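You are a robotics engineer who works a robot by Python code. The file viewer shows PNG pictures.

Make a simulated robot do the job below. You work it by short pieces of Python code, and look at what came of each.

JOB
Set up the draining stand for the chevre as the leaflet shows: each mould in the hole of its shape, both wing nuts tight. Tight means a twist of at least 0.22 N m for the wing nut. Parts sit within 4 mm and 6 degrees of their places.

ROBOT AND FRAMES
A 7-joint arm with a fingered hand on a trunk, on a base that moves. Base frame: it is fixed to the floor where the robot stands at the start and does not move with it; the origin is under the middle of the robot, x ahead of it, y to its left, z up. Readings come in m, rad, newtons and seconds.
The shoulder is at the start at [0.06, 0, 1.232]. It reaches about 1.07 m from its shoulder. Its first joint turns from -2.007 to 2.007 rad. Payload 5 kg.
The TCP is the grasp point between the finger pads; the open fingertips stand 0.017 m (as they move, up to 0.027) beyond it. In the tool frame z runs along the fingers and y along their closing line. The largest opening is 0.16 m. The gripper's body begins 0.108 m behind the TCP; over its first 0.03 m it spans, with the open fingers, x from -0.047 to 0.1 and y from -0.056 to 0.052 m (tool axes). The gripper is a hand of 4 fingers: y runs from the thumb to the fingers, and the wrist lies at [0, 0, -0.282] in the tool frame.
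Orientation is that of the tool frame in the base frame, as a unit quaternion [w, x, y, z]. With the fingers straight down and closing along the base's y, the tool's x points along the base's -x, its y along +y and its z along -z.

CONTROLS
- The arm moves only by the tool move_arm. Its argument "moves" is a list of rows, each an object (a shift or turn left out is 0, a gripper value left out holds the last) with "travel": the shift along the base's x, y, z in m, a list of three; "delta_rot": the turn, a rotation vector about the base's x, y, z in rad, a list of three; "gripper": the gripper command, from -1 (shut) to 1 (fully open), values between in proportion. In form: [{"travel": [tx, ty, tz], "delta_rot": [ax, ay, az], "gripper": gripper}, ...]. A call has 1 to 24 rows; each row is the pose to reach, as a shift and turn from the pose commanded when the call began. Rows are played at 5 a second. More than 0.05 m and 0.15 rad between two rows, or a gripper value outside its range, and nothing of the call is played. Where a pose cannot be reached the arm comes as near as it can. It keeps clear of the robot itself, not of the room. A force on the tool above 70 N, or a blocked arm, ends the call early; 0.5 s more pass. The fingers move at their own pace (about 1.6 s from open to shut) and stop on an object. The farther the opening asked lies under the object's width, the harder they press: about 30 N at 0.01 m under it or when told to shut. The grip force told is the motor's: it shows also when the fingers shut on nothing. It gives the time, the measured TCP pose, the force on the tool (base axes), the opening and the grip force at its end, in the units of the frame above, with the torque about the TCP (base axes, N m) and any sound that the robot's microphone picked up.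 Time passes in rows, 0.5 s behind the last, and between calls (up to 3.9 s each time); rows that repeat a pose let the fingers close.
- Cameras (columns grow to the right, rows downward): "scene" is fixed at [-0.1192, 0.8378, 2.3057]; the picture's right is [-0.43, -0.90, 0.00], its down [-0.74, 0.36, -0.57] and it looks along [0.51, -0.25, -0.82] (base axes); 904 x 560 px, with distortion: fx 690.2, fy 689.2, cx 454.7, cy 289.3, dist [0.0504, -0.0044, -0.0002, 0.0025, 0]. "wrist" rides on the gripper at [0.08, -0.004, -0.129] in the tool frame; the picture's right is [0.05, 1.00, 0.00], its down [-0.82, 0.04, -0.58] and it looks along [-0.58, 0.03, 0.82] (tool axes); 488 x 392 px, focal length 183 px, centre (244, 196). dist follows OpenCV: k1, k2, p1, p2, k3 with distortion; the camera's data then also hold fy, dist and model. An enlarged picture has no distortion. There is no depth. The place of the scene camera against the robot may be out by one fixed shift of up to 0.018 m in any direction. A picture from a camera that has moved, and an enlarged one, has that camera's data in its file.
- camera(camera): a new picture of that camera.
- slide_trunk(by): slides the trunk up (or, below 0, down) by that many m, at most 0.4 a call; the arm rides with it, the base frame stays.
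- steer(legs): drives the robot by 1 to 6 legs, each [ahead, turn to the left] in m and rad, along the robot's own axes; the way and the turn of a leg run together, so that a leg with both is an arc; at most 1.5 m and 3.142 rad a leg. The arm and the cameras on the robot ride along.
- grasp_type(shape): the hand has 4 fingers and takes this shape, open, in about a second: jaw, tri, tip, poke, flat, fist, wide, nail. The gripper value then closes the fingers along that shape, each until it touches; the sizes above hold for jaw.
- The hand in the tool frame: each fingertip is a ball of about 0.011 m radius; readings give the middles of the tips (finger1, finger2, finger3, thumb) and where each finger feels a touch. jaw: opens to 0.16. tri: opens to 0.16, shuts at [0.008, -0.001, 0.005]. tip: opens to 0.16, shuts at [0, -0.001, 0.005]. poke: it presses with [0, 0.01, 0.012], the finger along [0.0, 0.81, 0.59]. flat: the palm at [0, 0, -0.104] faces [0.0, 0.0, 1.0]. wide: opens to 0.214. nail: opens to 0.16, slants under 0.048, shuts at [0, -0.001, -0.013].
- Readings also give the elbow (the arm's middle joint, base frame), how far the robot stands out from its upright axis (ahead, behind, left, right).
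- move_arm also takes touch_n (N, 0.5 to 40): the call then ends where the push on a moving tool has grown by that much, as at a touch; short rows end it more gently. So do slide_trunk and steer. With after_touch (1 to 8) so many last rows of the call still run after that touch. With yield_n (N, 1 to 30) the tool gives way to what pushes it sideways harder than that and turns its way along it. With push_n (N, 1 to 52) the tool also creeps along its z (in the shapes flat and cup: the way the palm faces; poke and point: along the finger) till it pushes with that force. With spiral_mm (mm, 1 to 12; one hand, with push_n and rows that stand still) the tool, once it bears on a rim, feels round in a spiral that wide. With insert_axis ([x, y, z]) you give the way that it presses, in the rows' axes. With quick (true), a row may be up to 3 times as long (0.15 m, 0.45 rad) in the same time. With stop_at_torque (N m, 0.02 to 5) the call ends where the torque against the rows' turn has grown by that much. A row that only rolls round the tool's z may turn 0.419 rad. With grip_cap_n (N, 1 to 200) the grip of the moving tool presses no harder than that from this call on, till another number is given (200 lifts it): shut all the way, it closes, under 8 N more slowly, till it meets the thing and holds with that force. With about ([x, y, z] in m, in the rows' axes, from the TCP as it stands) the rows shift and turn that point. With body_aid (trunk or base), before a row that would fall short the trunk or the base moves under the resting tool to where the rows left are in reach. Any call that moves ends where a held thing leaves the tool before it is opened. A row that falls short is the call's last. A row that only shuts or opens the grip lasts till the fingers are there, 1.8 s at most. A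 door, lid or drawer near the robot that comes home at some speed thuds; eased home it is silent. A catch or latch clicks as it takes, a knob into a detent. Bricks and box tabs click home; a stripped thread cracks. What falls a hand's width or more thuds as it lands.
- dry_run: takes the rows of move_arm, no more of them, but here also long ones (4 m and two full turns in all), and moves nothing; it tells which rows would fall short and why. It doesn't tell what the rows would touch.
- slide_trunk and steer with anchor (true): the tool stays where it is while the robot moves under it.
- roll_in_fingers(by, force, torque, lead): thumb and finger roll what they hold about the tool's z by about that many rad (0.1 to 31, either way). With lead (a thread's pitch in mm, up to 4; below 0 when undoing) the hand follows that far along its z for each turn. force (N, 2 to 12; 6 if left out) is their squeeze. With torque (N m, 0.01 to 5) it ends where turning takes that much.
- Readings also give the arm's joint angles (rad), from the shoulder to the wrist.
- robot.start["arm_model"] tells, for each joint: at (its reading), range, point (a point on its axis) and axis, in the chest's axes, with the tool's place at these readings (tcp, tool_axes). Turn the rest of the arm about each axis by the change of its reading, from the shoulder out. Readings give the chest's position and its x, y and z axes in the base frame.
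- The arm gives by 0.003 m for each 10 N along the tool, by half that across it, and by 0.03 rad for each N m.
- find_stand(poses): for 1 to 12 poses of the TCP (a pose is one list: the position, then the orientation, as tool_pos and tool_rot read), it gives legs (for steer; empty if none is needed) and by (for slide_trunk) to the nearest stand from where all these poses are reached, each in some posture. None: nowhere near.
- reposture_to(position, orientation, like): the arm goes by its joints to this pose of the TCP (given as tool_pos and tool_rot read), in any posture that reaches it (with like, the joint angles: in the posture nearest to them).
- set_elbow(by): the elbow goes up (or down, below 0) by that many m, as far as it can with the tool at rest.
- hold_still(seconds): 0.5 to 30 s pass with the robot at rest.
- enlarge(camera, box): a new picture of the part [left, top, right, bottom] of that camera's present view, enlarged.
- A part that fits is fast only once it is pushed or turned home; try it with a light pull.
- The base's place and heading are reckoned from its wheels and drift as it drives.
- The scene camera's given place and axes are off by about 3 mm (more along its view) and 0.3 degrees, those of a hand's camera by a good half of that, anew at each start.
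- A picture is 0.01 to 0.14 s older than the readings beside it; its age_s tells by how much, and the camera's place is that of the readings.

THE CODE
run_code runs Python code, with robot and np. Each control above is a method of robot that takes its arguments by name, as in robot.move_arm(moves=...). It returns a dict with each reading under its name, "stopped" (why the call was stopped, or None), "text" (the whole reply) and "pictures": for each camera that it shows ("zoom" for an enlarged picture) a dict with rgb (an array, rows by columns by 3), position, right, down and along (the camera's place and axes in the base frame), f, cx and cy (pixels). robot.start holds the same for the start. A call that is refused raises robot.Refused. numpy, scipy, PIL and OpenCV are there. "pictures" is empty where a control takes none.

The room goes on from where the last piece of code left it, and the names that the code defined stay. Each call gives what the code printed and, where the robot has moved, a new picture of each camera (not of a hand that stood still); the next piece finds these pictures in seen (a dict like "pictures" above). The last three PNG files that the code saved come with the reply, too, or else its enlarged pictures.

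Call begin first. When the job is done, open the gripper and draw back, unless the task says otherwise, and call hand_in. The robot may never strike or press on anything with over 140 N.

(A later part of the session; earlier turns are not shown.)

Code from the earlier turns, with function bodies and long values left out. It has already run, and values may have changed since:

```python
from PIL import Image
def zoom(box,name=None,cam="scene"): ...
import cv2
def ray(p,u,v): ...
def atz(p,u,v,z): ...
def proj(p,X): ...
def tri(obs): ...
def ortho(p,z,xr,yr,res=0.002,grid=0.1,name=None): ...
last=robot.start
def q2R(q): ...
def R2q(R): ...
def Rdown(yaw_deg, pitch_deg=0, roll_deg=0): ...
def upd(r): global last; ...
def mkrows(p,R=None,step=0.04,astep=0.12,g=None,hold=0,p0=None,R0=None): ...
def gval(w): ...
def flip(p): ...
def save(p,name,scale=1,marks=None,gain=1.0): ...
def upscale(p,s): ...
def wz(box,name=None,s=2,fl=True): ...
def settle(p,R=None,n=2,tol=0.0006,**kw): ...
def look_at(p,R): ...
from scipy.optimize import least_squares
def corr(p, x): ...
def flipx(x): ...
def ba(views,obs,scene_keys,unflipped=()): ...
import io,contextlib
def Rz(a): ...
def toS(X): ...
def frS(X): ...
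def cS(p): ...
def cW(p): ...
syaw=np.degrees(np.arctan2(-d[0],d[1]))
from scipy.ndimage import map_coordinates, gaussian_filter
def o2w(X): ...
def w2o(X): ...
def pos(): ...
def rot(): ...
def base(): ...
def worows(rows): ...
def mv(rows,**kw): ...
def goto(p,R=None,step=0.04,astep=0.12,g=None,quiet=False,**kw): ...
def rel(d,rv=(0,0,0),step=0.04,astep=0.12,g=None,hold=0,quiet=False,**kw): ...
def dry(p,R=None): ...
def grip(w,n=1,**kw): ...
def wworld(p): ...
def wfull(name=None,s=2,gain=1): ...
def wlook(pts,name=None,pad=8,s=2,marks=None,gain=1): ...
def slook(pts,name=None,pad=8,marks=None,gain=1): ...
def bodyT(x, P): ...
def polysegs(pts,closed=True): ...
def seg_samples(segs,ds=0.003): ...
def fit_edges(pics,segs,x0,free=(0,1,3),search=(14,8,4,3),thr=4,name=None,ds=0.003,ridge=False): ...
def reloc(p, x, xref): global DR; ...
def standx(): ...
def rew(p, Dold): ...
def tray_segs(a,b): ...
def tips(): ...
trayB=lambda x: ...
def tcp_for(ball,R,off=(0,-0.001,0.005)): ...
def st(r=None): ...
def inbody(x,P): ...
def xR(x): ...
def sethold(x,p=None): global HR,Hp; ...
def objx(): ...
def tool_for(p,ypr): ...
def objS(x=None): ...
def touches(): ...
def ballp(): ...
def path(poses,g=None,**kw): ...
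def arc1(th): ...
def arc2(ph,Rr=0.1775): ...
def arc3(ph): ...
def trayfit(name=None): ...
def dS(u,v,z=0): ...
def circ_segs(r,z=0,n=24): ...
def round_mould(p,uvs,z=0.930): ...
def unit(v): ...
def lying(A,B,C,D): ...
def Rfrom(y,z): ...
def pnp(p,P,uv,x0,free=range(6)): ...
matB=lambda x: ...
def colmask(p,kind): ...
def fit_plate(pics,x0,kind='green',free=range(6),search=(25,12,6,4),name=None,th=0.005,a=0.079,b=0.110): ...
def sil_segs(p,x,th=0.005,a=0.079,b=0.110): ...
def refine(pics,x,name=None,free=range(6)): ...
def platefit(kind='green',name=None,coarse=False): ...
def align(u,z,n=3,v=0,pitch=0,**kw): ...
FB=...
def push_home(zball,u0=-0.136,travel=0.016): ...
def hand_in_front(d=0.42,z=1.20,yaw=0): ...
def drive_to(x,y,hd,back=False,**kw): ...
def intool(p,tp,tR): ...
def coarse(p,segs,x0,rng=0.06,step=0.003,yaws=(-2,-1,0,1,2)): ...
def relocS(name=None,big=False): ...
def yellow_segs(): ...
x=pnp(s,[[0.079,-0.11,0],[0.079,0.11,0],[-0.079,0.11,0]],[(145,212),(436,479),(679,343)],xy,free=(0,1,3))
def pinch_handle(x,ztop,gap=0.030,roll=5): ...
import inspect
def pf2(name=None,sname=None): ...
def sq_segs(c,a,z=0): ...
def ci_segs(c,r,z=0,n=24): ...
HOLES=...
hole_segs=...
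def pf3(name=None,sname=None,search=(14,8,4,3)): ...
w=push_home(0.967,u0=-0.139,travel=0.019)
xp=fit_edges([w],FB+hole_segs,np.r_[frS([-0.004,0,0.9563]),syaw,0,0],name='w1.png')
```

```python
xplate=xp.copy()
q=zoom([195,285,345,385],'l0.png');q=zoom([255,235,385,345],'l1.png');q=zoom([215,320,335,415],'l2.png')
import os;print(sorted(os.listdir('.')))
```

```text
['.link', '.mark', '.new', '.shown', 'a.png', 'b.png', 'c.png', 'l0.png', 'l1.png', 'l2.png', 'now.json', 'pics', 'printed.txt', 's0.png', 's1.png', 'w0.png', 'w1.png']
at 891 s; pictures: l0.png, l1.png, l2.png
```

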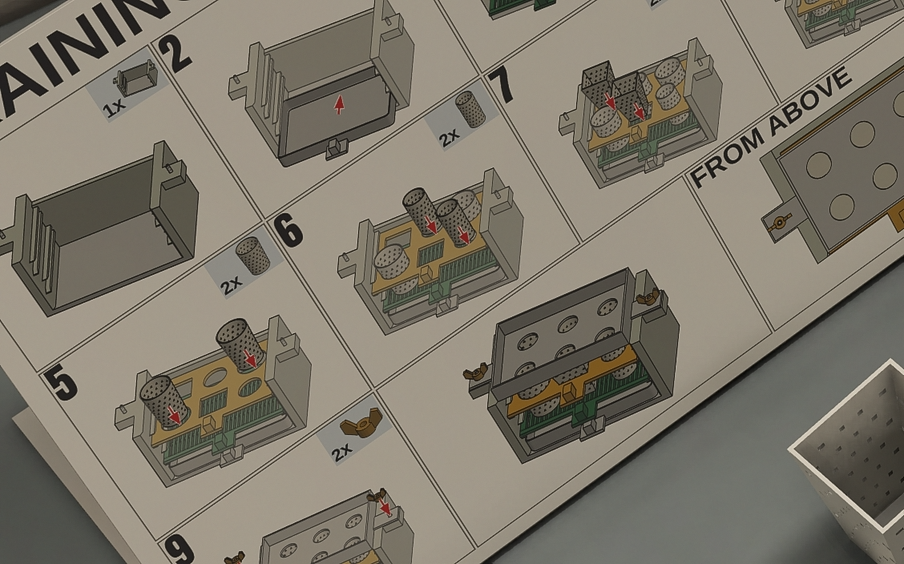

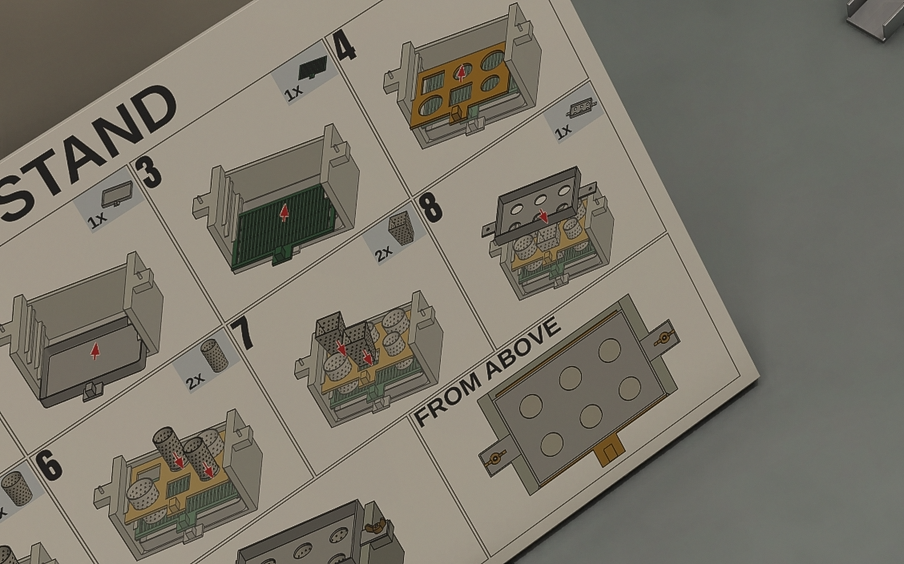

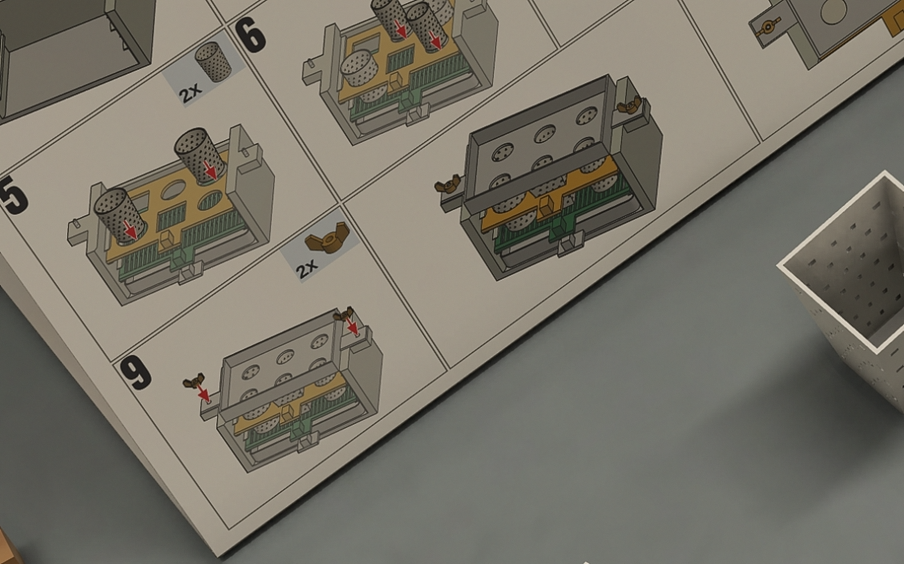

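```python
hand_in_front(0.45,1.22)
drive_to(0.12,0.29,6)
look_at(frS([-0.06,0,1.14]),Rdown(syaw,-10))
w=relocS('w0.png',big=True);print(base())
```

```text
base [0.1049 0.2882 2.4269] None [0.516, 0.302, 0.345, 0.345]
t 906.1 pos [ 0.628  -0.0065  1.1396] S [-0.0593  0.0005] ypr [ 6.2 10.2 -0. ] Fs [-0.2 -0.1  0.2] Ms [ 0.02 -0.    0.01] gap 0.2137 gf 0.0  
fit [ 0.6657 -0.0061  0.      5.9523  0.      0.    ] n 348 of 348 inl 336 med 0.35
DR [0.1003 0.0074 0.1789]
[0.1245 0.2906 2.8718]
at 906 s; pictures: scene, wrist, w0.png
```

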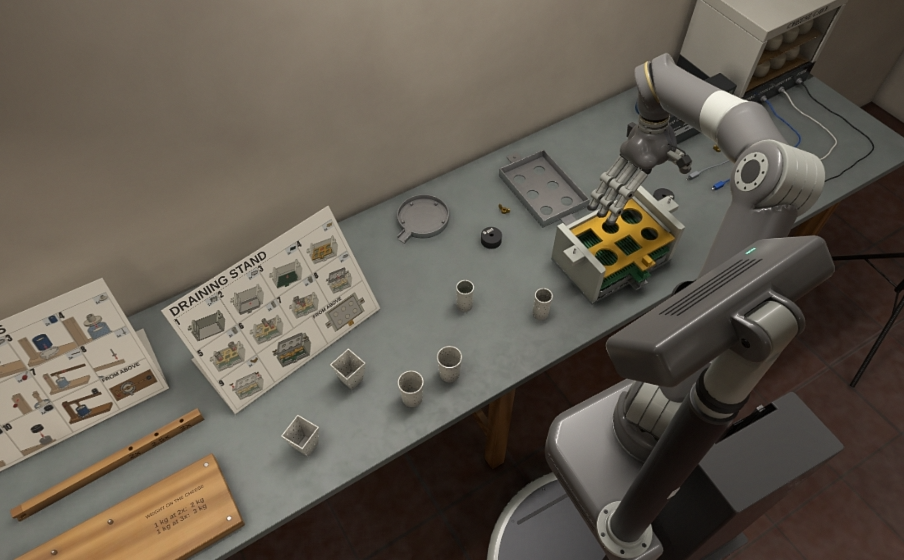

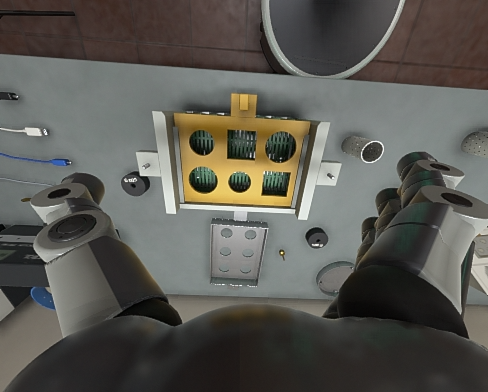

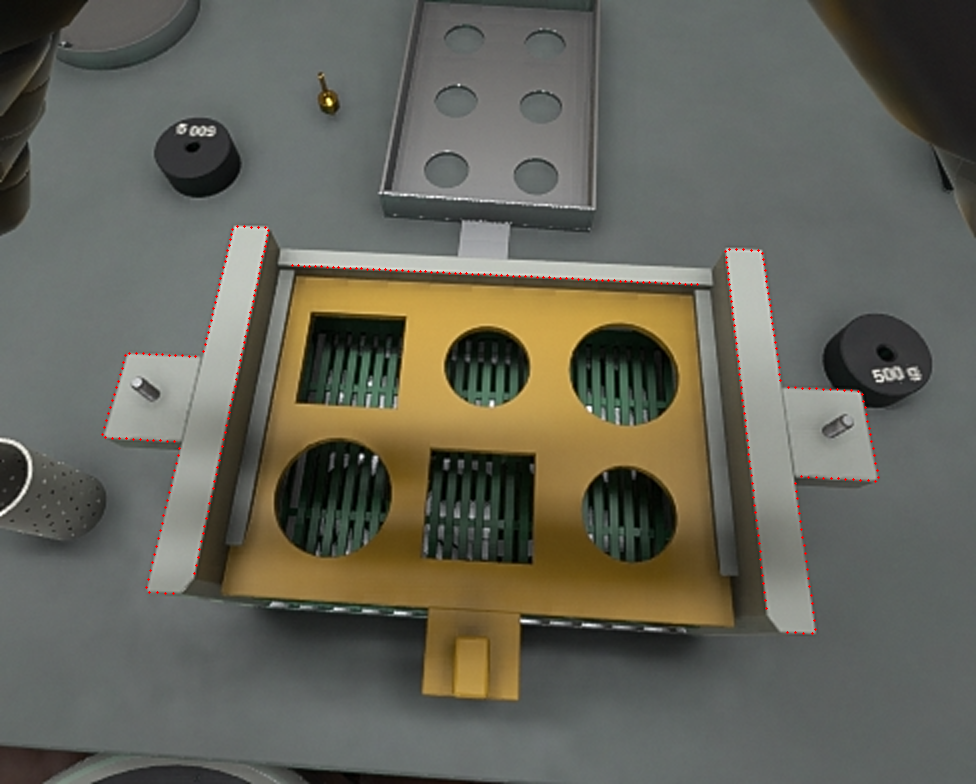

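```python
goto([0.58,0.40,1.14],Rdown(-25,-20),quiet=True)
upd(robot.grasp_type(shape='tip'));grip(0.056,n=2)
print(np.array(last['fingertips']))
T=lambda P: pos()+rot().apply(np.array(P,float))
s=slook(T([[0,-0.11,0.02],[0,0.14,0.02],[0,0,-0.12]]),'s0.png',gain=1.4)
def plane_view(p,xpl=0.0,yr=(-0.12,0.15),zr=(-0.13,0.03),res=0.0003,name=None):
    ys=np.arange(yr[0],yr[1],res);zs=np.arange(zr[0],zr[1],res);Y,Z=np.meshgrid(ys,zs)
    uv=proj(p,T(np.c_[np.full(Y.size,xpl),Y.ravel(),Z.ravel()])).reshape(*Y.shape,2).astype(np.float32)
    im=cv2.remap(np.clip(p['rgb']*1.5,0,255).astype(np.uint8),uv[...,0]-0.5,uv[...,1]-0.5,cv2.INTER_LINEAR)
    for y in np.arange(-0.2,0.2,0.02):
        i=int(round((y-yr[0])/res));cv2.line(im,(i,0),(i,im.shape[0]),(255,255,0) if abs(y)<1e-6 else (0,160,255),1);cv2.putText(im,'%d'%round(y*1000),(i+2,12),0,0.4,(255,255,0))
    for z in np.arange(-0.2,0.2,0.02):
        i=int(round((z-zr[0])/res));cv2.line(im,(0,i),(im.shape[1],i),(255,255,0) if abs(z)<1e-6 else (0,160,255),1);cv2.putText(im,'%d'%round(z*1000),(2,i-2),0,0.4,(255,255,0))
    Image.fromarray(im).save(name)
plane_view(s,0.0,name='s1.png')
w=wfull();plane_view(w,0.011,name='w1.png')
```

```text
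t 912.3 pos [0.579  0.3973 1.1421] S [-0.0638  0.4073] ypr [-24.9  19.8   0.1] Fs [ 0.  -0.1 -0. ] Ms [0.03 0.02 0.01] gap 0.0567 gf 0.0  
[[ 0.0309  0.125  -0.0149]
 [ 0.0003  0.0382  0.0054]
 [-0.0301  0.1226 -0.0126]
 [-0.0005 -0.0416  0.0035]]
at 912 s; pictures: scene, wrist, s0.png, s1.png, w1.png
```

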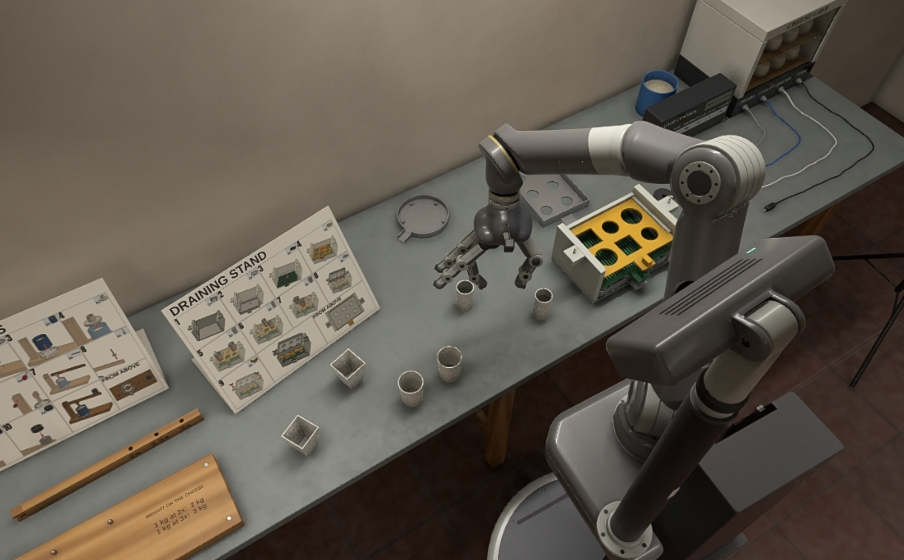

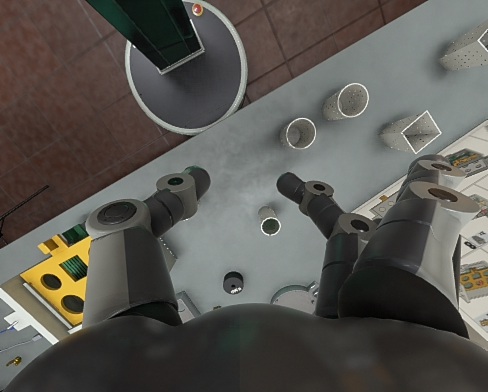

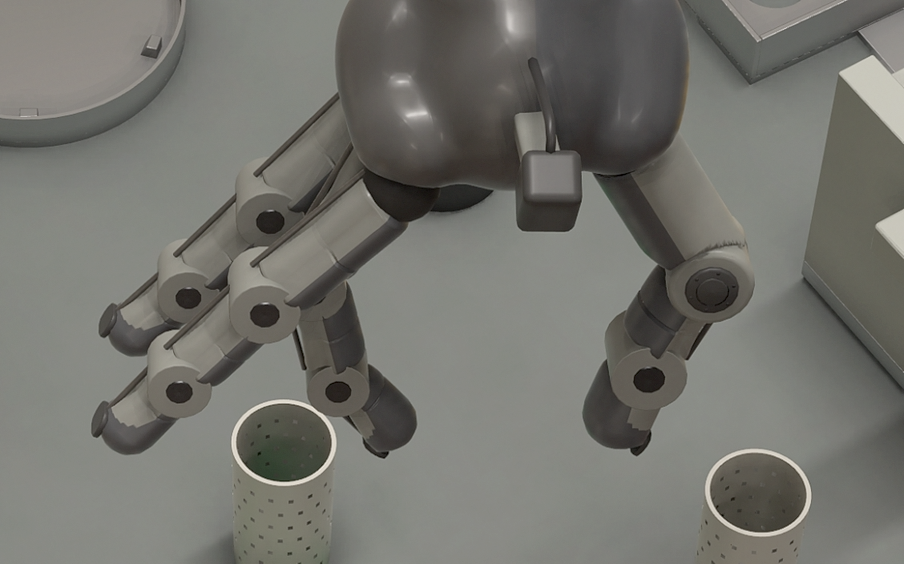

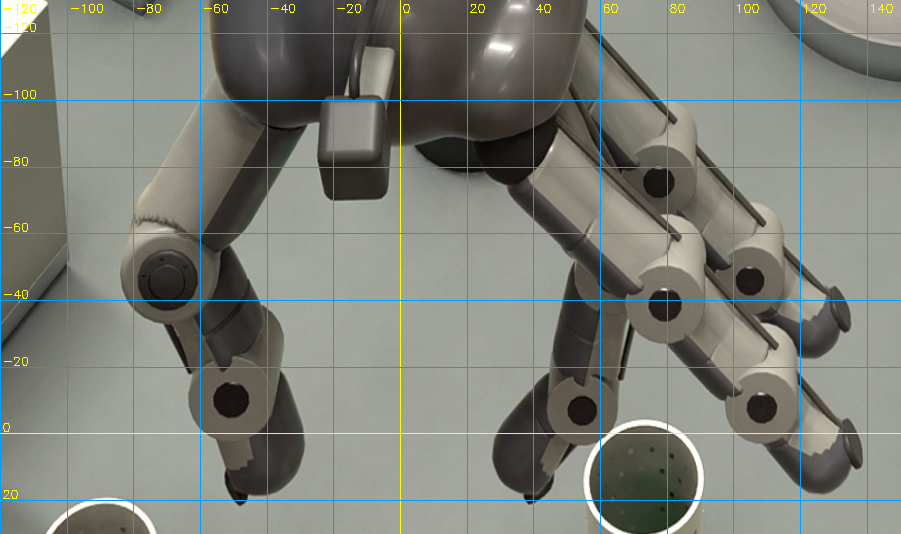

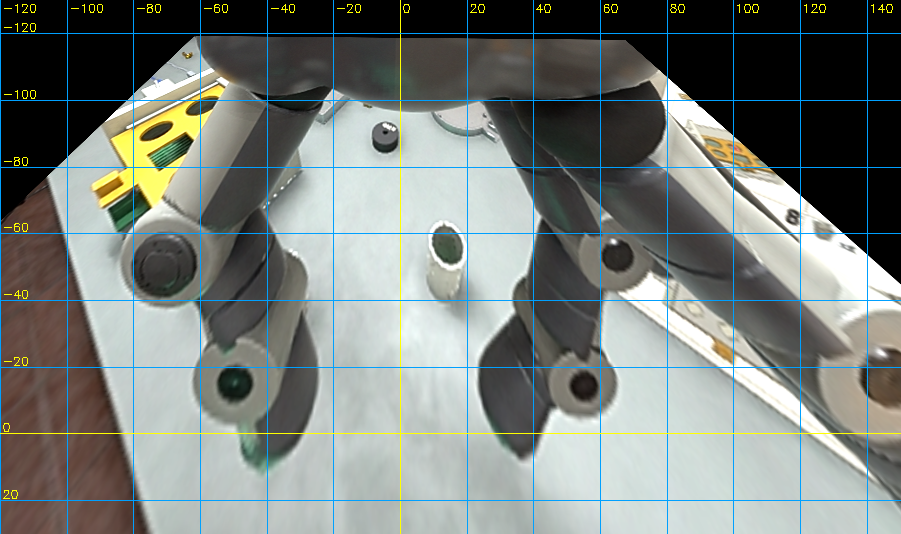

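```python
for g_,nm in((0.040,'a.png'),(0.004,'b.png')):
    grip(g_,n=2);print(np.array(last['fingertips']))
    w=wfull();plane_view(w,0.011,yr=(-0.1,0.1),zr=(-0.1,0.03),name='w1.png')
    s=slook(T([[0,-0.11,0.02],[0,0.14,0.02],[0,0,-0.12]]));plane_view(s,0.0,yr=(-0.1,0.1),zr=(-0.1,0.03),name='s1.png')
    Image.fromarray(np.hstack([np.array(Image.open('w1.png')),np.array(Image.open('s1.png'))])).save(nm)
import os
for f in('w1.png','s1.png'): os.remove(f)
```

```text
t 913.8 pos [0.579  0.3974 1.1421] S [-0.0638  0.4074] ypr [-24.9  19.8   0.1] Fs [-0.2  0.1  0.1] Ms [-0.04  0.02  0.  ] gap 0.0383 gf 0.1  
[[ 0.03    0.1201 -0.011 ]
 [ 0.0003  0.0303  0.0062]
 [-0.0297  0.1235 -0.015 ]
 [ 0.0005 -0.0316  0.0036]]
t 915.8 pos [0.579  0.3974 1.1421] S [-0.0638  0.4074] ypr [-24.9  19.8   0.1] Fs [-0.  -0.   0.1] Ms [ 0.03 -0.   -0.02] gap 0.0041 gf 0.2  
[[ 0.0304  0.122  -0.0124]
 [ 0.0004  0.0118  0.0062]
 [-0.0302  0.1245 -0.0152]
 [ 0.0001 -0.0143  0.0046]]
at 916 s; pictures: scene, wrist, a.png, b.png
```

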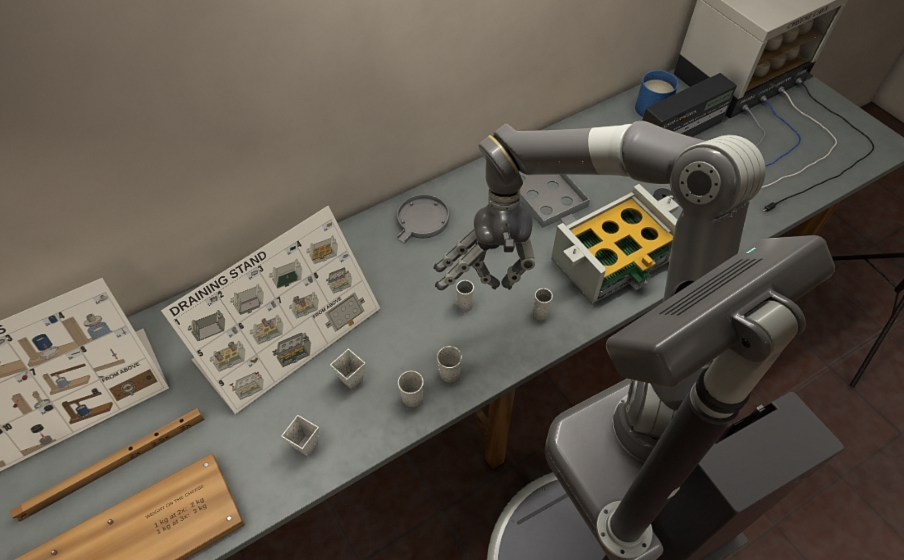

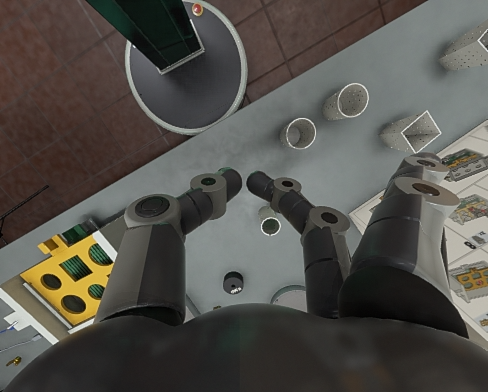

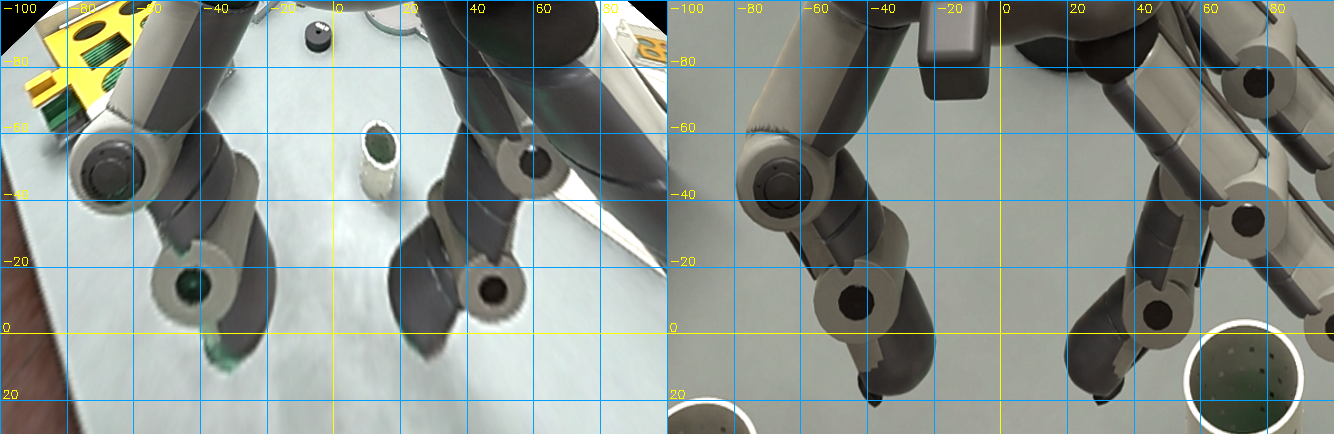

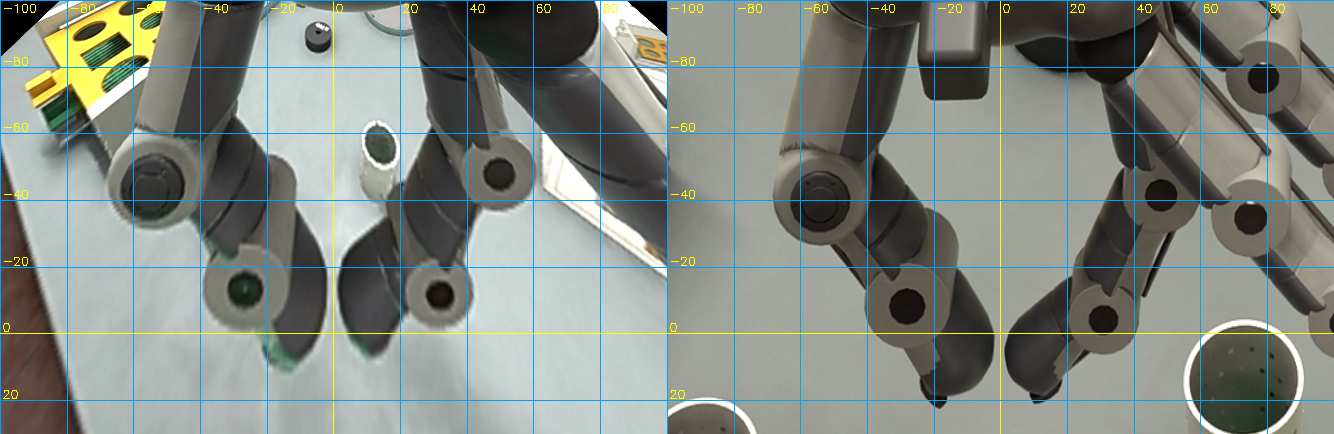

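```python
def hand_pts(g,idle='both'):
    P=[]
    def cap(a,b,ra,rb,n=6):
        for t in np.linspace(0,1,n): P.append(np.r_[np.array(a)*(1-t)+np.array(b)*t,ra*(1-t)+rb*t])
    I=lambda v:np.interp(g,[0.004,0.038,0.056,0.08],v)
    tb=np.array([0,-(g/2+0.0128),0.004]);k1=tb+[0,-0.0115,-0.018];k2=np.array([0,I([-.053,-.066,-.071,-.078]),I([-.044,-.048,-.051,-.054])])
    cap(tb,k1,0.012,0.014);cap(k1,k2,0.014,0.016);cap(k2,[0,-0.035,-0.10],0.016,0.016);P.append(np.r_[tb+[0,-0.005,0.012],0.004])
    fb=np.array([0,g/2+0.0105,0.006]);k1=fb+[0,0.018,-0.018];k2=np.array([0,I([.05,.06,.064,.07]),I([-.048,-.052,-.053,-.055])])
    cap(fb,k1,0.011,0.012);cap(k1,k2,0.012,0.013);cap(k2,[0,0.035,-0.10],0.013,0.013);P.append(np.r_[fb+[0,0,0.010],0.004])
    for x in(-0.03,0.03):
        for tip in ([x,0.123,-0.013],[x,0.095,0.005]):
            cap(tip,[x,0.07,-0.055],0.013,0.013)
    return np.array(P)
def sd_box(P,lo,hi):
    c=(np.array(lo)+hi)/2;h=(np.array(hi)-lo)/2;q=np.abs(P-c)-h
    return np.linalg.norm(np.maximum(q,0),axis=1)+np.minimum(q.max(1),0)
def sd_cyl(P,c,r,z1,z0=0.9):
    q=np.c_[np.linalg.norm(P[:,:2]-c,axis=1)-r,np.maximum(P[:,2]-z1,z0-P[:,2])]
    return np.linalg.norm(np.maximum(q,0),axis=1)+np.minimum(q.max(1),0)
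HS={k:np.array([c[0]-0.0036,c[1]]) for k,c in HOLES.items()}
def sd_stand(P,placed):
    D={'wallL':sd_box(P,[-.084,.1118,.85],[.084,.1296,.99]),'wallR':sd_box(P,[-.084,-.1296,.85],[.084,-.1118,.99]),'back':sd_box(P,[.075,-.112,.85],[.084,.112,.9695]),
     'plate':sd_box(P,[-.083,-.11,.85],[.075,.11,.9563]),'handle':sd_box(P,[-.116,-.007,.95],[-.093,.007,.9745]),
     'railL':sd_box(P,[-.07,.104,.95],[.075,.112,.9635]),'railR':sd_box(P,[-.07,-.112,.95],[.075,-.104,.9635]),
     'earL':sd_box(P,[-.025,.129,.97],[.015,.165,.99]),'earR':sd_box(P,[-.025,-.165,.97],[.015,-.129,.99]),
     'studL':sd_cyl(P,[-.005,.1465],.003,1.007),'studR':sd_cyl(P,[-.005,-.1465],.003,1.007)}
    for k in placed:
        c=HS[k];D[k]=sd_box(P,[c[0]-.028,c[1]-.028,.9],[c[0]+.028,c[1]+.028,.9885]) if k[:2]=='sq' else sd_cyl(P,c,0.028 if k[0]=='b' else 0.0215,0.9885)
    return D
def clear(ballS,hd,g,placed,roll=1.5,pitch=0):
    # hd: heading of tool y in the stand frame
    R=Rdown(hd-90,pitch,roll);H=hand_pts(g);P=R.apply(H[:,:3]-[0,-0.001,0.005])+ballS
    D=sd_stand(P,placed);k=min(D,key=lambda k:(D[k]-H[:,3]).min());return round((D[k]-H[:,3]).min()*1000,1),k
for k,placed,g in(('bigF',[],0.064),('bigB',['bigF'],0.064),('smallF',['bigF','bigB'],0.050),('smallB',['bigF','bigB','smallF'],0.050)):
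    for zb in(0.980,0.984):
        o=[(clear(np.r_[HS[k],zb],hd,g,placed),hd) for hd in range(-180,180,5)];o.sort(reverse=True);print(k,zb,o[:8])
pl=['bigF','bigB','smallF','smallB']
for zb in(0.977,0.980,0.984):
    print('sqB rim',zb,clear(np.r_[HS['sqB']+[0.026,0],zb],0,0.012,pl),'sqF rim',clear(np.r_[HS['sqF']-[0.026,0],zb],180,0.012,pl+['sqB']))
for zb in(0.99,0.995,1.0,1.004):
    print('sq outside',zb,clear(np.r_[HS['sqB'],zb],0,0.062,pl),clear(np.r_[HS['sqF'],zb],180,0.062,pl+['sqB']),clear(np.r_[HS['sqF'],zb],-90,0.062,pl+['sqB']))
```

```text
bigF 0.98 [((7.4, 'plate'), 175), ((7.4, 'plate'), 170), ((7.4, 'plate'), 165), ((7.4, 'plate'), 160), ((7.4, 'plate'), 155), ((7.4, 'plate'), -175), ((7.4, 'plate'), -180), ((7.0, 'handle'), -170)]
bigF 0.984 [((11.4, 'plate'), 175), ((11.4, 'plate'), 170), ((11.4, 'plate'), 165), ((11.4, 'plate'), 160), ((11.4, 'plate'), -175), ((11.4, 'plate'), -180), ((10.2, 'wallL'), 155), ((9.3, 'wallL'), -5)]
bigB 0.98 [((1.7, 'back'), 30), ((1.5, 'wallR'), -30), ((0.8, 'back'), 25), ((0.8, 'back'), -25), ((0.1, 'wallR'), -35), ((0.0, 'wallR'), 145), ((0.0, 'wallR'), 35), ((-0.5, 'back'), 20)]
bigB 0.984 [((4.1, 'back'), 30), ((3.2, 'wallR'), -30), ((2.8, 'back'), 25), ((2.8, 'back'), -25), ((2.2, 'wallR'), -35), ((1.8, 'wallR'), 35), ((1.8, 'back'), 20), ((1.8, 'back'), -20)]
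smallF 0.98 [((0.6, 'wallR'), 40), ((0.4, 'wallR'), -140), ((-0.3, 'bigB'), -145), ((-0.4, 'handle'), 140), ((-1.9, 'wallR'), 135), ((-1.9, 'wallR'), 45), ((-2.4, 'wallR'), -135), ((-3.0, 'bigB'), 35)]
smallF 0.984 [((2.6, 'wallR'), 40), ((2.5, 'wallR'), -140), ((2.5, 'handle'), 140), ((0.9, 'bigB'), -145), ((0.1, 'wallR'), 135), ((0.1, 'wallR'), 45), ((0.1, 'wallR'), -135), ((-0.1, 'handle'), 145)]
smallB 0.98 [((5.7, 'back'), 30), ((5.7, 'back'), -30), ((4.5, 'back'), 25), ((4.5, 'back'), -25), ((3.7, 'back'), 20), ((3.7, 'back'), -20), ((3.0, 'back'), 15), ((3.0, 'back'), -15)]
smallB 0.984 [((8.4, 'back'), 30), ((8.4, 'back'), -30), ((7.5, 'back'), 25), ((7.5, 'back'), -25), ((6.7, 'back'), 20), ((6.7, 'back'), -20), ((6.1, 'back'), 15), ((6.1, 'back'), -15)]
sqB rim 0.977 (-4.0, 'back') sqF rim (-1.1, 'handle')
sqB rim 0.98 (-3.2, 'back') sqF rim (0.8, 'handle')
sqB rim 0.984 (0.0, 'back') sqF rim (3.9, 'handle')
sq outside 0.99 (-11.5, 'bigF') (-8.1, 'smallB') (-11.5, 'bigF')
sq outside 0.995 (-9.7, 'bigF') (-5.0, 'smallB') (-9.7, 'bigF')
sq outside 1.0 (-4.7, 'bigF') (-4.7, 'smallB') (-4.7, 'bigF')
sq outside 1.004 (-0.7, 'bigF') (-0.7, 'smallB') (-0.7, 'bigF')
at 916 s; pictures: none, as the robot has not moved
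```

```python
def find_round(c,r,name=None,z=0.930,search=(40,20,8,4)):
    w=wlook([[c[0]+i*(r+0.01),c[1]+j*(r+0.01),zz] for i in(-1,1) for j in(-1,1) for zz in(z,z-0.08)],pad=4)
    x=fit_edges([w],circ_segs(r-0.001,n=36),[c[0],c[1],z,0,0,0],free=(0,1),search=search,ridge=True,name=name,ds=0.002,thr=10)
    return x,w
grip(0.074)
Rg=Rdown(-90,0,1.5)
look_at(tcp_for([0.572,0.520,0.975],Rg),Rg)
x,w=find_round((0.572,0.520),0.028,'w0.png')
s=slook([[0.54,0.49,0.85],[0.60,0.55,0.93]]);xs_=fit_edges([s],circ_segs(0.027,n=36),x,free=(0,1),search=(20,8,4),ridge=True,name='s0.png',thr=10)
print(last['joint angles'])
```

```text
t 917.0 pos [0.579  0.3974 1.1421] S [-0.0638  0.4074] ypr [-24.9  19.8   0.1] Fs [ 0.2  0.2 -0.1] Ms [ 0.01 -0.   -0.01] gap 0.0728 gf 0.0  
t 920.0 pos [0.5719 0.522  0.9785] S [-0.0572  0.532 ] ypr [-90.1   0.2   1.5] Fs [0.4 0.3 0.4] Ms [ 0.02 -0.01 -0.02] gap 0.0726 gf 0.0  
Traceback (most recent call last):
  File "code124", line 8, in <module>
    x,w=find_round((0.572,0.520),0.028,'w0.png')
        ~~~~~~~~~~^^^^^^^^^^^^^^^^^^^^^^^^^^^^^^
  File "code124", line 3, in find_round
    x=fit_edges([w],circ_segs(r-0.001,n=36),[c[0],c[1],z,0,0,0],free=(0,1),search=search,ridge=True,name=name,ds=0.002,thr=10)
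  File "code19", line 116, in fit_edges
    s=least_squares(res,x[free],loss='cauchy',f_scale=max(0.8,S/5),x_scale=sc_);x[free]=s.x
  File "code19", line 115, in res
    return np.concatenate([((proj(p,bodyT(z,P))-q)*n).sum(1) for p,P,q,n in data if len(P)])
           ~~~~~~~~~~~~~~^^^^^^^^^^^^^^^^^^^^^^^^^^^^^^^^^^^^^^^^^^^^^^^^^^^^^^^^^^^^^^^^^^^
ValueError: need at least one array to concatenate
at 920 s; pictures: scene, wrist, 863_zoom.png
```

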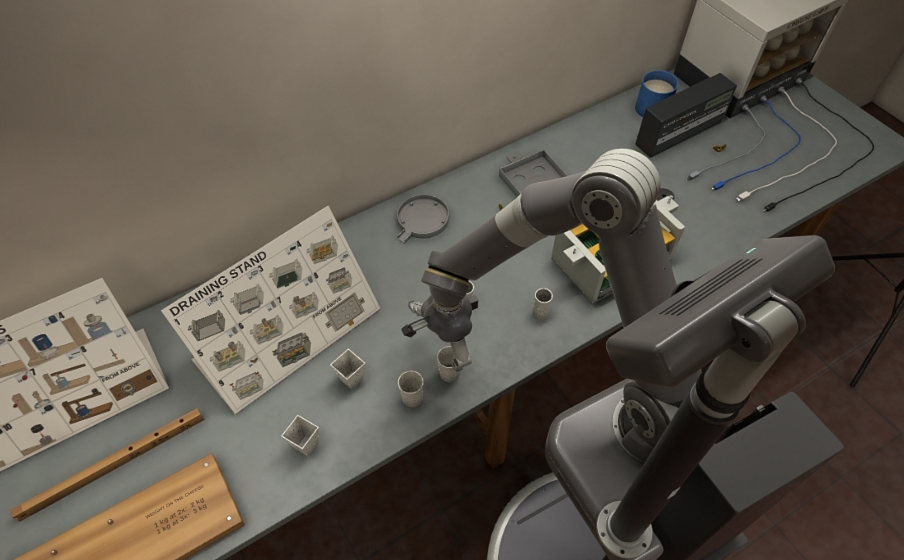

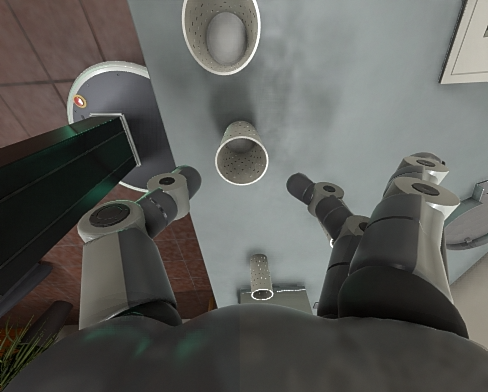

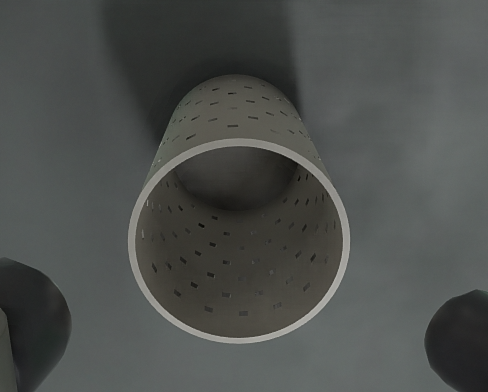

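```python
def rim_obs(p,x,P,N,rng,wd=0.0018):
    # P body points on the middle of the rim, N outward normals in the rim plane; returns pixel positions of the bright band
    im=gaussian_filter(p['rgb'].astype(float).mean(-1),0.8);ds=0.0001;o=np.arange(-rng-2*wd,rng+2*wd,ds)
    Q=(P[:,None]+N[:,None]*o[None,:,None]).reshape(-1,3);uv=proj(p,bodyT(x,Q)).reshape(len(P),len(o),2)
    prof=map_coordinates(im,[uv[...,1]-0.5,uv[...,0]-0.5],order=1,mode='nearest')
    from scipy.ndimage import uniform_filter1d as uf
    n=int(wd/ds);m=uf(prof,n,axis=1);sd=uf(prof,n//2,axis=1);k=int(n*0.85)
    a=m[:,k:-k]-sd[:,:-2*k];b=m[:,k:-k]-sd[:,2*k:];g=(a+b)/2-0.25*np.abs(a-b)
    j=g.argmax(1);i=np.arange(len(P));h,w=im.shape;q=uv[i,j+k]
    ok=(g[i,j]>8)&(j>0)&(j<g.shape[1]-1)&(q[:,0]>2)&(q[:,0]<w-2)&(q[:,1]>2)&(q[:,1]<h-2)
    return q,ok
def rim_model(kind,r):
    if kind=='round':
        t=np.arange(120)*2*np.pi/120;N=np.c_[np.cos(t),np.sin(t),0*t];return N*(r-0.0009),N
    P=[];N=[]
    for n in((1,0),(0,1),(-1,0),(0,-1)):
        for t in np.linspace(-r+0.004,r-0.004,30): P.append([n[0]*(r-0.0009)-n[1]*t,n[1]*(r-0.0009)+n[0]*t,0]);N.append([n[0],n[1],0])
    return np.array(P,float),np.array(N,float)
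def fit_rim(pics,x0,r,kind='round',free=(0,1),rngs=(0.008,0.003,0.0015),name=None,fitr=False):
    x=np.array(x0,float);free=list(free)
    for rg in rngs:
        P,N=rim_model(kind,r);data=[]
        for p in pics:
            q,ok=rim_obs(p,x,P,N,rg);Tn=np.cross([0,0,1],N)
            t=proj(p,bodyT(x,P+Tn*1e-3))-proj(p,bodyT(x,P));sc1=np.linalg.norm(t,axis=1);t/=sc1[:,None]
            data.append((p,ok,q[ok],np.c_[-t[:,1],t[:,0]][ok]/np.median(sc1)))
        def res(y):
            z=x.copy();z[free]=y[:len(free)];Pm=rim_model(kind,y[-1])[0] if fitr else P
            return np.concatenate([((proj(p,bodyT(z,Pm[ok]))-q)*n).sum(1) for p,ok,q,n in data])
        y0=np.r_[x[free],[r] if fitr else []];xs=np.r_[np.array([1e-3]*3+[1.]*3)[free],[1e-3] if fitr else []]
        s=least_squares(res,y0,loss='cauchy',f_scale=max(0.15,rg*1000/6),x_scale=xs);x[free]=s.x[:len(free)]
        if fitr:r=s.x[-1]
    e=res(s.x);print('rim',np.round(x,4),'r',round(r,4),'n',len(e),'inl',int((abs(e)<0.3).sum()),'med mm',round(float(np.median(abs(e))),3))
    if name:
        for p,nm in zip(pics,name if isinstance(name,(list,tuple)) else [name]):
            if nm is None: continue
            im=p['rgb'].copy()
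            for u,v in proj(p,bodyT(x,rim_model(kind,r)[0])): cv2.circle(im,(int(round(u-0.5)),int(round(v-0.5))),1,(255,0,0),-1)
            Image.fromarray(im).save(nm)
    return x
def mbox(c,r=0.028,z=0.93): return [[c[0]+i*(r+0.008),c[1]+j*(r+0.008),zz] for i in(-1,1) for j in(-1,1) for zz in(z,z-0.08)]
w=wlook(mbox((0.572,0.52)),pad=4)
x=fit_rim([w],[0.572,0.52,0.93,0,0,0],0.028,fitr=True)
x=fit_rim([w],x,0.028,free=(0,1,2,4,5),name='w0.png')
w2=wlook(mbox((0.553,0.624)),pad=4)
x2=fit_rim([w2],[0.553,0.624,0.93,0,0,0],0.028,fitr=True,name='w1.png')
s=slook(mbox((0.553,0.624)));xs_=fit_rim([s],x2,0.028,fitr=True,name='s0.png')
```

```text
rim [0.5722 0.5197 0.93   0.     0.     0.    ] r 0.0278 n 120 inl 120 med mm 0.001
rim [ 0.5722  0.5192  0.9289  0.     -0.1296  0.0057] r 0.028 n 120 inl 120 med mm 0.002
rim [0.5531 0.6234 0.93   0.     0.     0.    ] r 0.0278 n 81 inl 81 med mm 0.001
rim [0.5527 0.624  0.93   0.     0.     0.    ] r 0.028 n 120 inl 120 med mm 0.004
at 920 s; pictures: w0.png, w1.png, s0.png
```

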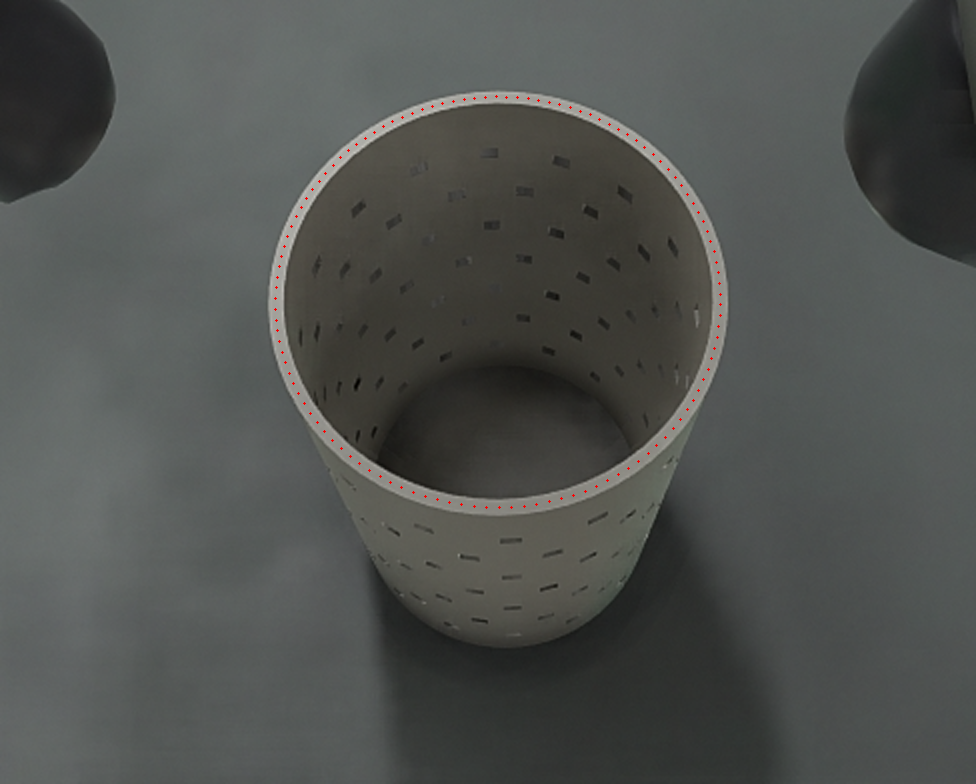

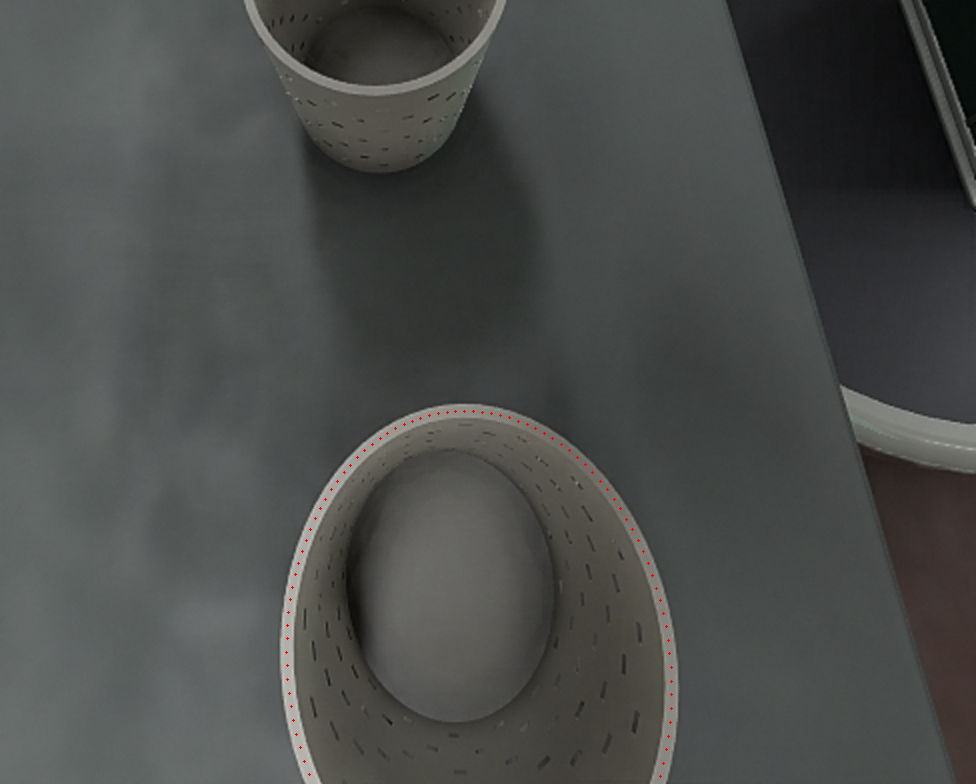

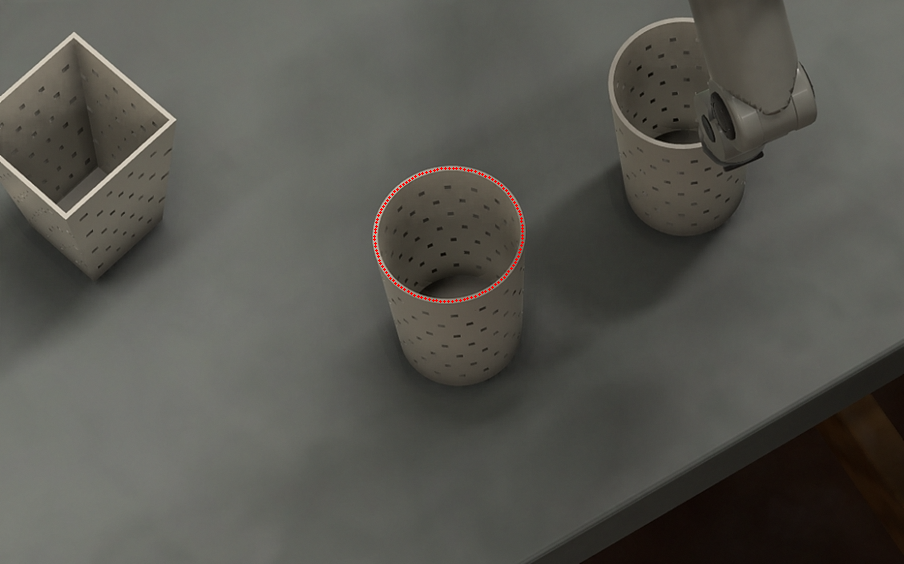

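```python
def mfit(kind,r,name=None,rngs=(0.004,0.002,0.0012)):
    x=objx();w=wlook(bodyT(x,np.array([[i*(r+0.008),j*(r+0.008),z] for i in(-1,1) for j in(-1,1) for z in(0,-0.08)])),pad=4)
    x=fit_rim([w],x,r,kind,free=(0,1,2,4,5) if kind=='round' else range(6),rngs=rngs,name=name)
    with contextlib.redirect_stdout(io.StringIO()): sethold(x)
    print(' rim-ball',inbody(x,ballp()),'S',objS());return w
def pick_round(c,r,Rg,depth=0.009):
    grip(2*r+0.018,n=1)
    p=tcp_for([c[0],c[1],0.965],Rg);goto(p,Rg,quiet=True,touch_n=4) if np.linalg.norm(p-pos())<0.03 else goto(p,Rg,quiet=True);upd(robot.hold_still(seconds=0.5))
    x=fit_rim([wlook(mbox(c,r),pad=4)],[c[0],c[1],0.93,0,0,0],r)
    p=tcp_for([x[0],x[1],0.93-depth],Rg);rr=goto(p,Rg,step=0.006,touch_n=3,quiet=True);assert not rr['stopped']
    settle(p,Rg)
    x=fit_rim([wlook(mbox(x,r),pad=4)],x,r,free=(0,1,2),rngs=(0.004,0.002));e=inbody(x,ballp());print('offset',e)
    if np.abs(e-[0,0,-depth]).max()>0.0008:
        settle(pos()+([0,0,-depth]-e),Rg);print('offset',inbody(x,ballp()))
    return x
x=pick_round((0.572,0.520),0.028,Rg)
grip(2*0.028+0.002,grip_cap_n=8);grip(0.040,n=3,grip_cap_n=8)
sethold(x);mfit('round',0.028)
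rel([0,0,0.02],step=0.005,hold=1);mfit('round',0.028,'w0.png')
```

```text
t 920.2 pos [0.5719 0.5222 0.9785] S [-0.0572  0.5322] ypr [-90.1   0.2   1.5] Fs [-0.   0.4  0.3] Ms [0.02 0.03 0.  ] gap 0.0726 gf 0.0  
rim [0.5731 0.5188 0.93   0.     0.     0.    ] r 0.028 n 120 inl 120 med mm 0.097
t 924.5 pos [0.5734 0.5172 0.9268] S [-0.0562  0.5271] ypr [-90.1   0.    1.3] Fs [ 0.1 -0.6  1.4] Ms [-0.01 -0.01  0.  ] gap 0.0726 gf 0.0  
rim [0.5708 0.5192 0.9298 0.     0.     0.    ] r 0.028 n 112 inl 110 med mm 0.037
offset [ 0.0018 -0.0021 -0.008 ]
t 925.9 pos [0.571  0.5199 0.9277] S [-0.0583  0.53  ] ypr [-89.7   0.1   1.2] Fs [ 0.5  0.  -0.3] Ms [ 0.03 -0.01 -0.02] gap 0.0726 gf 0.1  
offset [-0.0006  0.0006 -0.0071]
t 927.0 pos [0.5711 0.5199 0.9276] S [-0.0582  0.53  ] ypr [-89.8   0.2   1.3] Fs [ 0.  -0.1 -0.3] Ms [-0.02 -0.01 -0.02] gap 0.0573 gf 0.1  
t 928.7 pos [0.5711 0.5199 0.9275] S [-0.0582  0.53  ] ypr [-89.8   0.2   1.3] Fs [0.1 0.1 0.1] Ms [-0.02  0.01  0.  ] gap 0.0485 gf 8.6  {'touch': [None, [-0.0006, 0.026, 0.0064], None, [0.0008, -0.027, 0.0045]]}
hold [-0.0006 -0.0003 -0.0023] [89.82  1.3  -0.17]
rim [ 0.572   0.5184  0.9297  0.      0.3792 -0.4359] r 0.028 n 114 inl 108 med mm 0.01
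 rim-ball [-0.0017  0.0016 -0.0072] S [-0.0575  0.5284  0.9297 -6.2826  0.3792 -0.4359]
t 929.8 pos [0.5709 0.518  0.948 ] S [-0.0586  0.5281] ypr [-89.8   0.1   1.4] Fs [ 0.7 -0.2  0.2] Ms [-0.02  0.01  0.01] gap 0.0485 gf 8.0  {'touch': [None, [-0.0009, 0.0261, 0.0068], None, [0.0009, -0.0271, 0.0038]]}
rim [ 0.5722  0.5182  0.9515 -0.0015  0.3779 -0.4733] r 0.028 n 110 inl 104 med mm 0.009
 rim-ball [-0.0021 -0.0002 -0.0085] S [-0.0573  0.5282  0.9515 -6.2841  0.3779 -0.4733]
at 930 s; pictures: scene, wrist, w0.png
```

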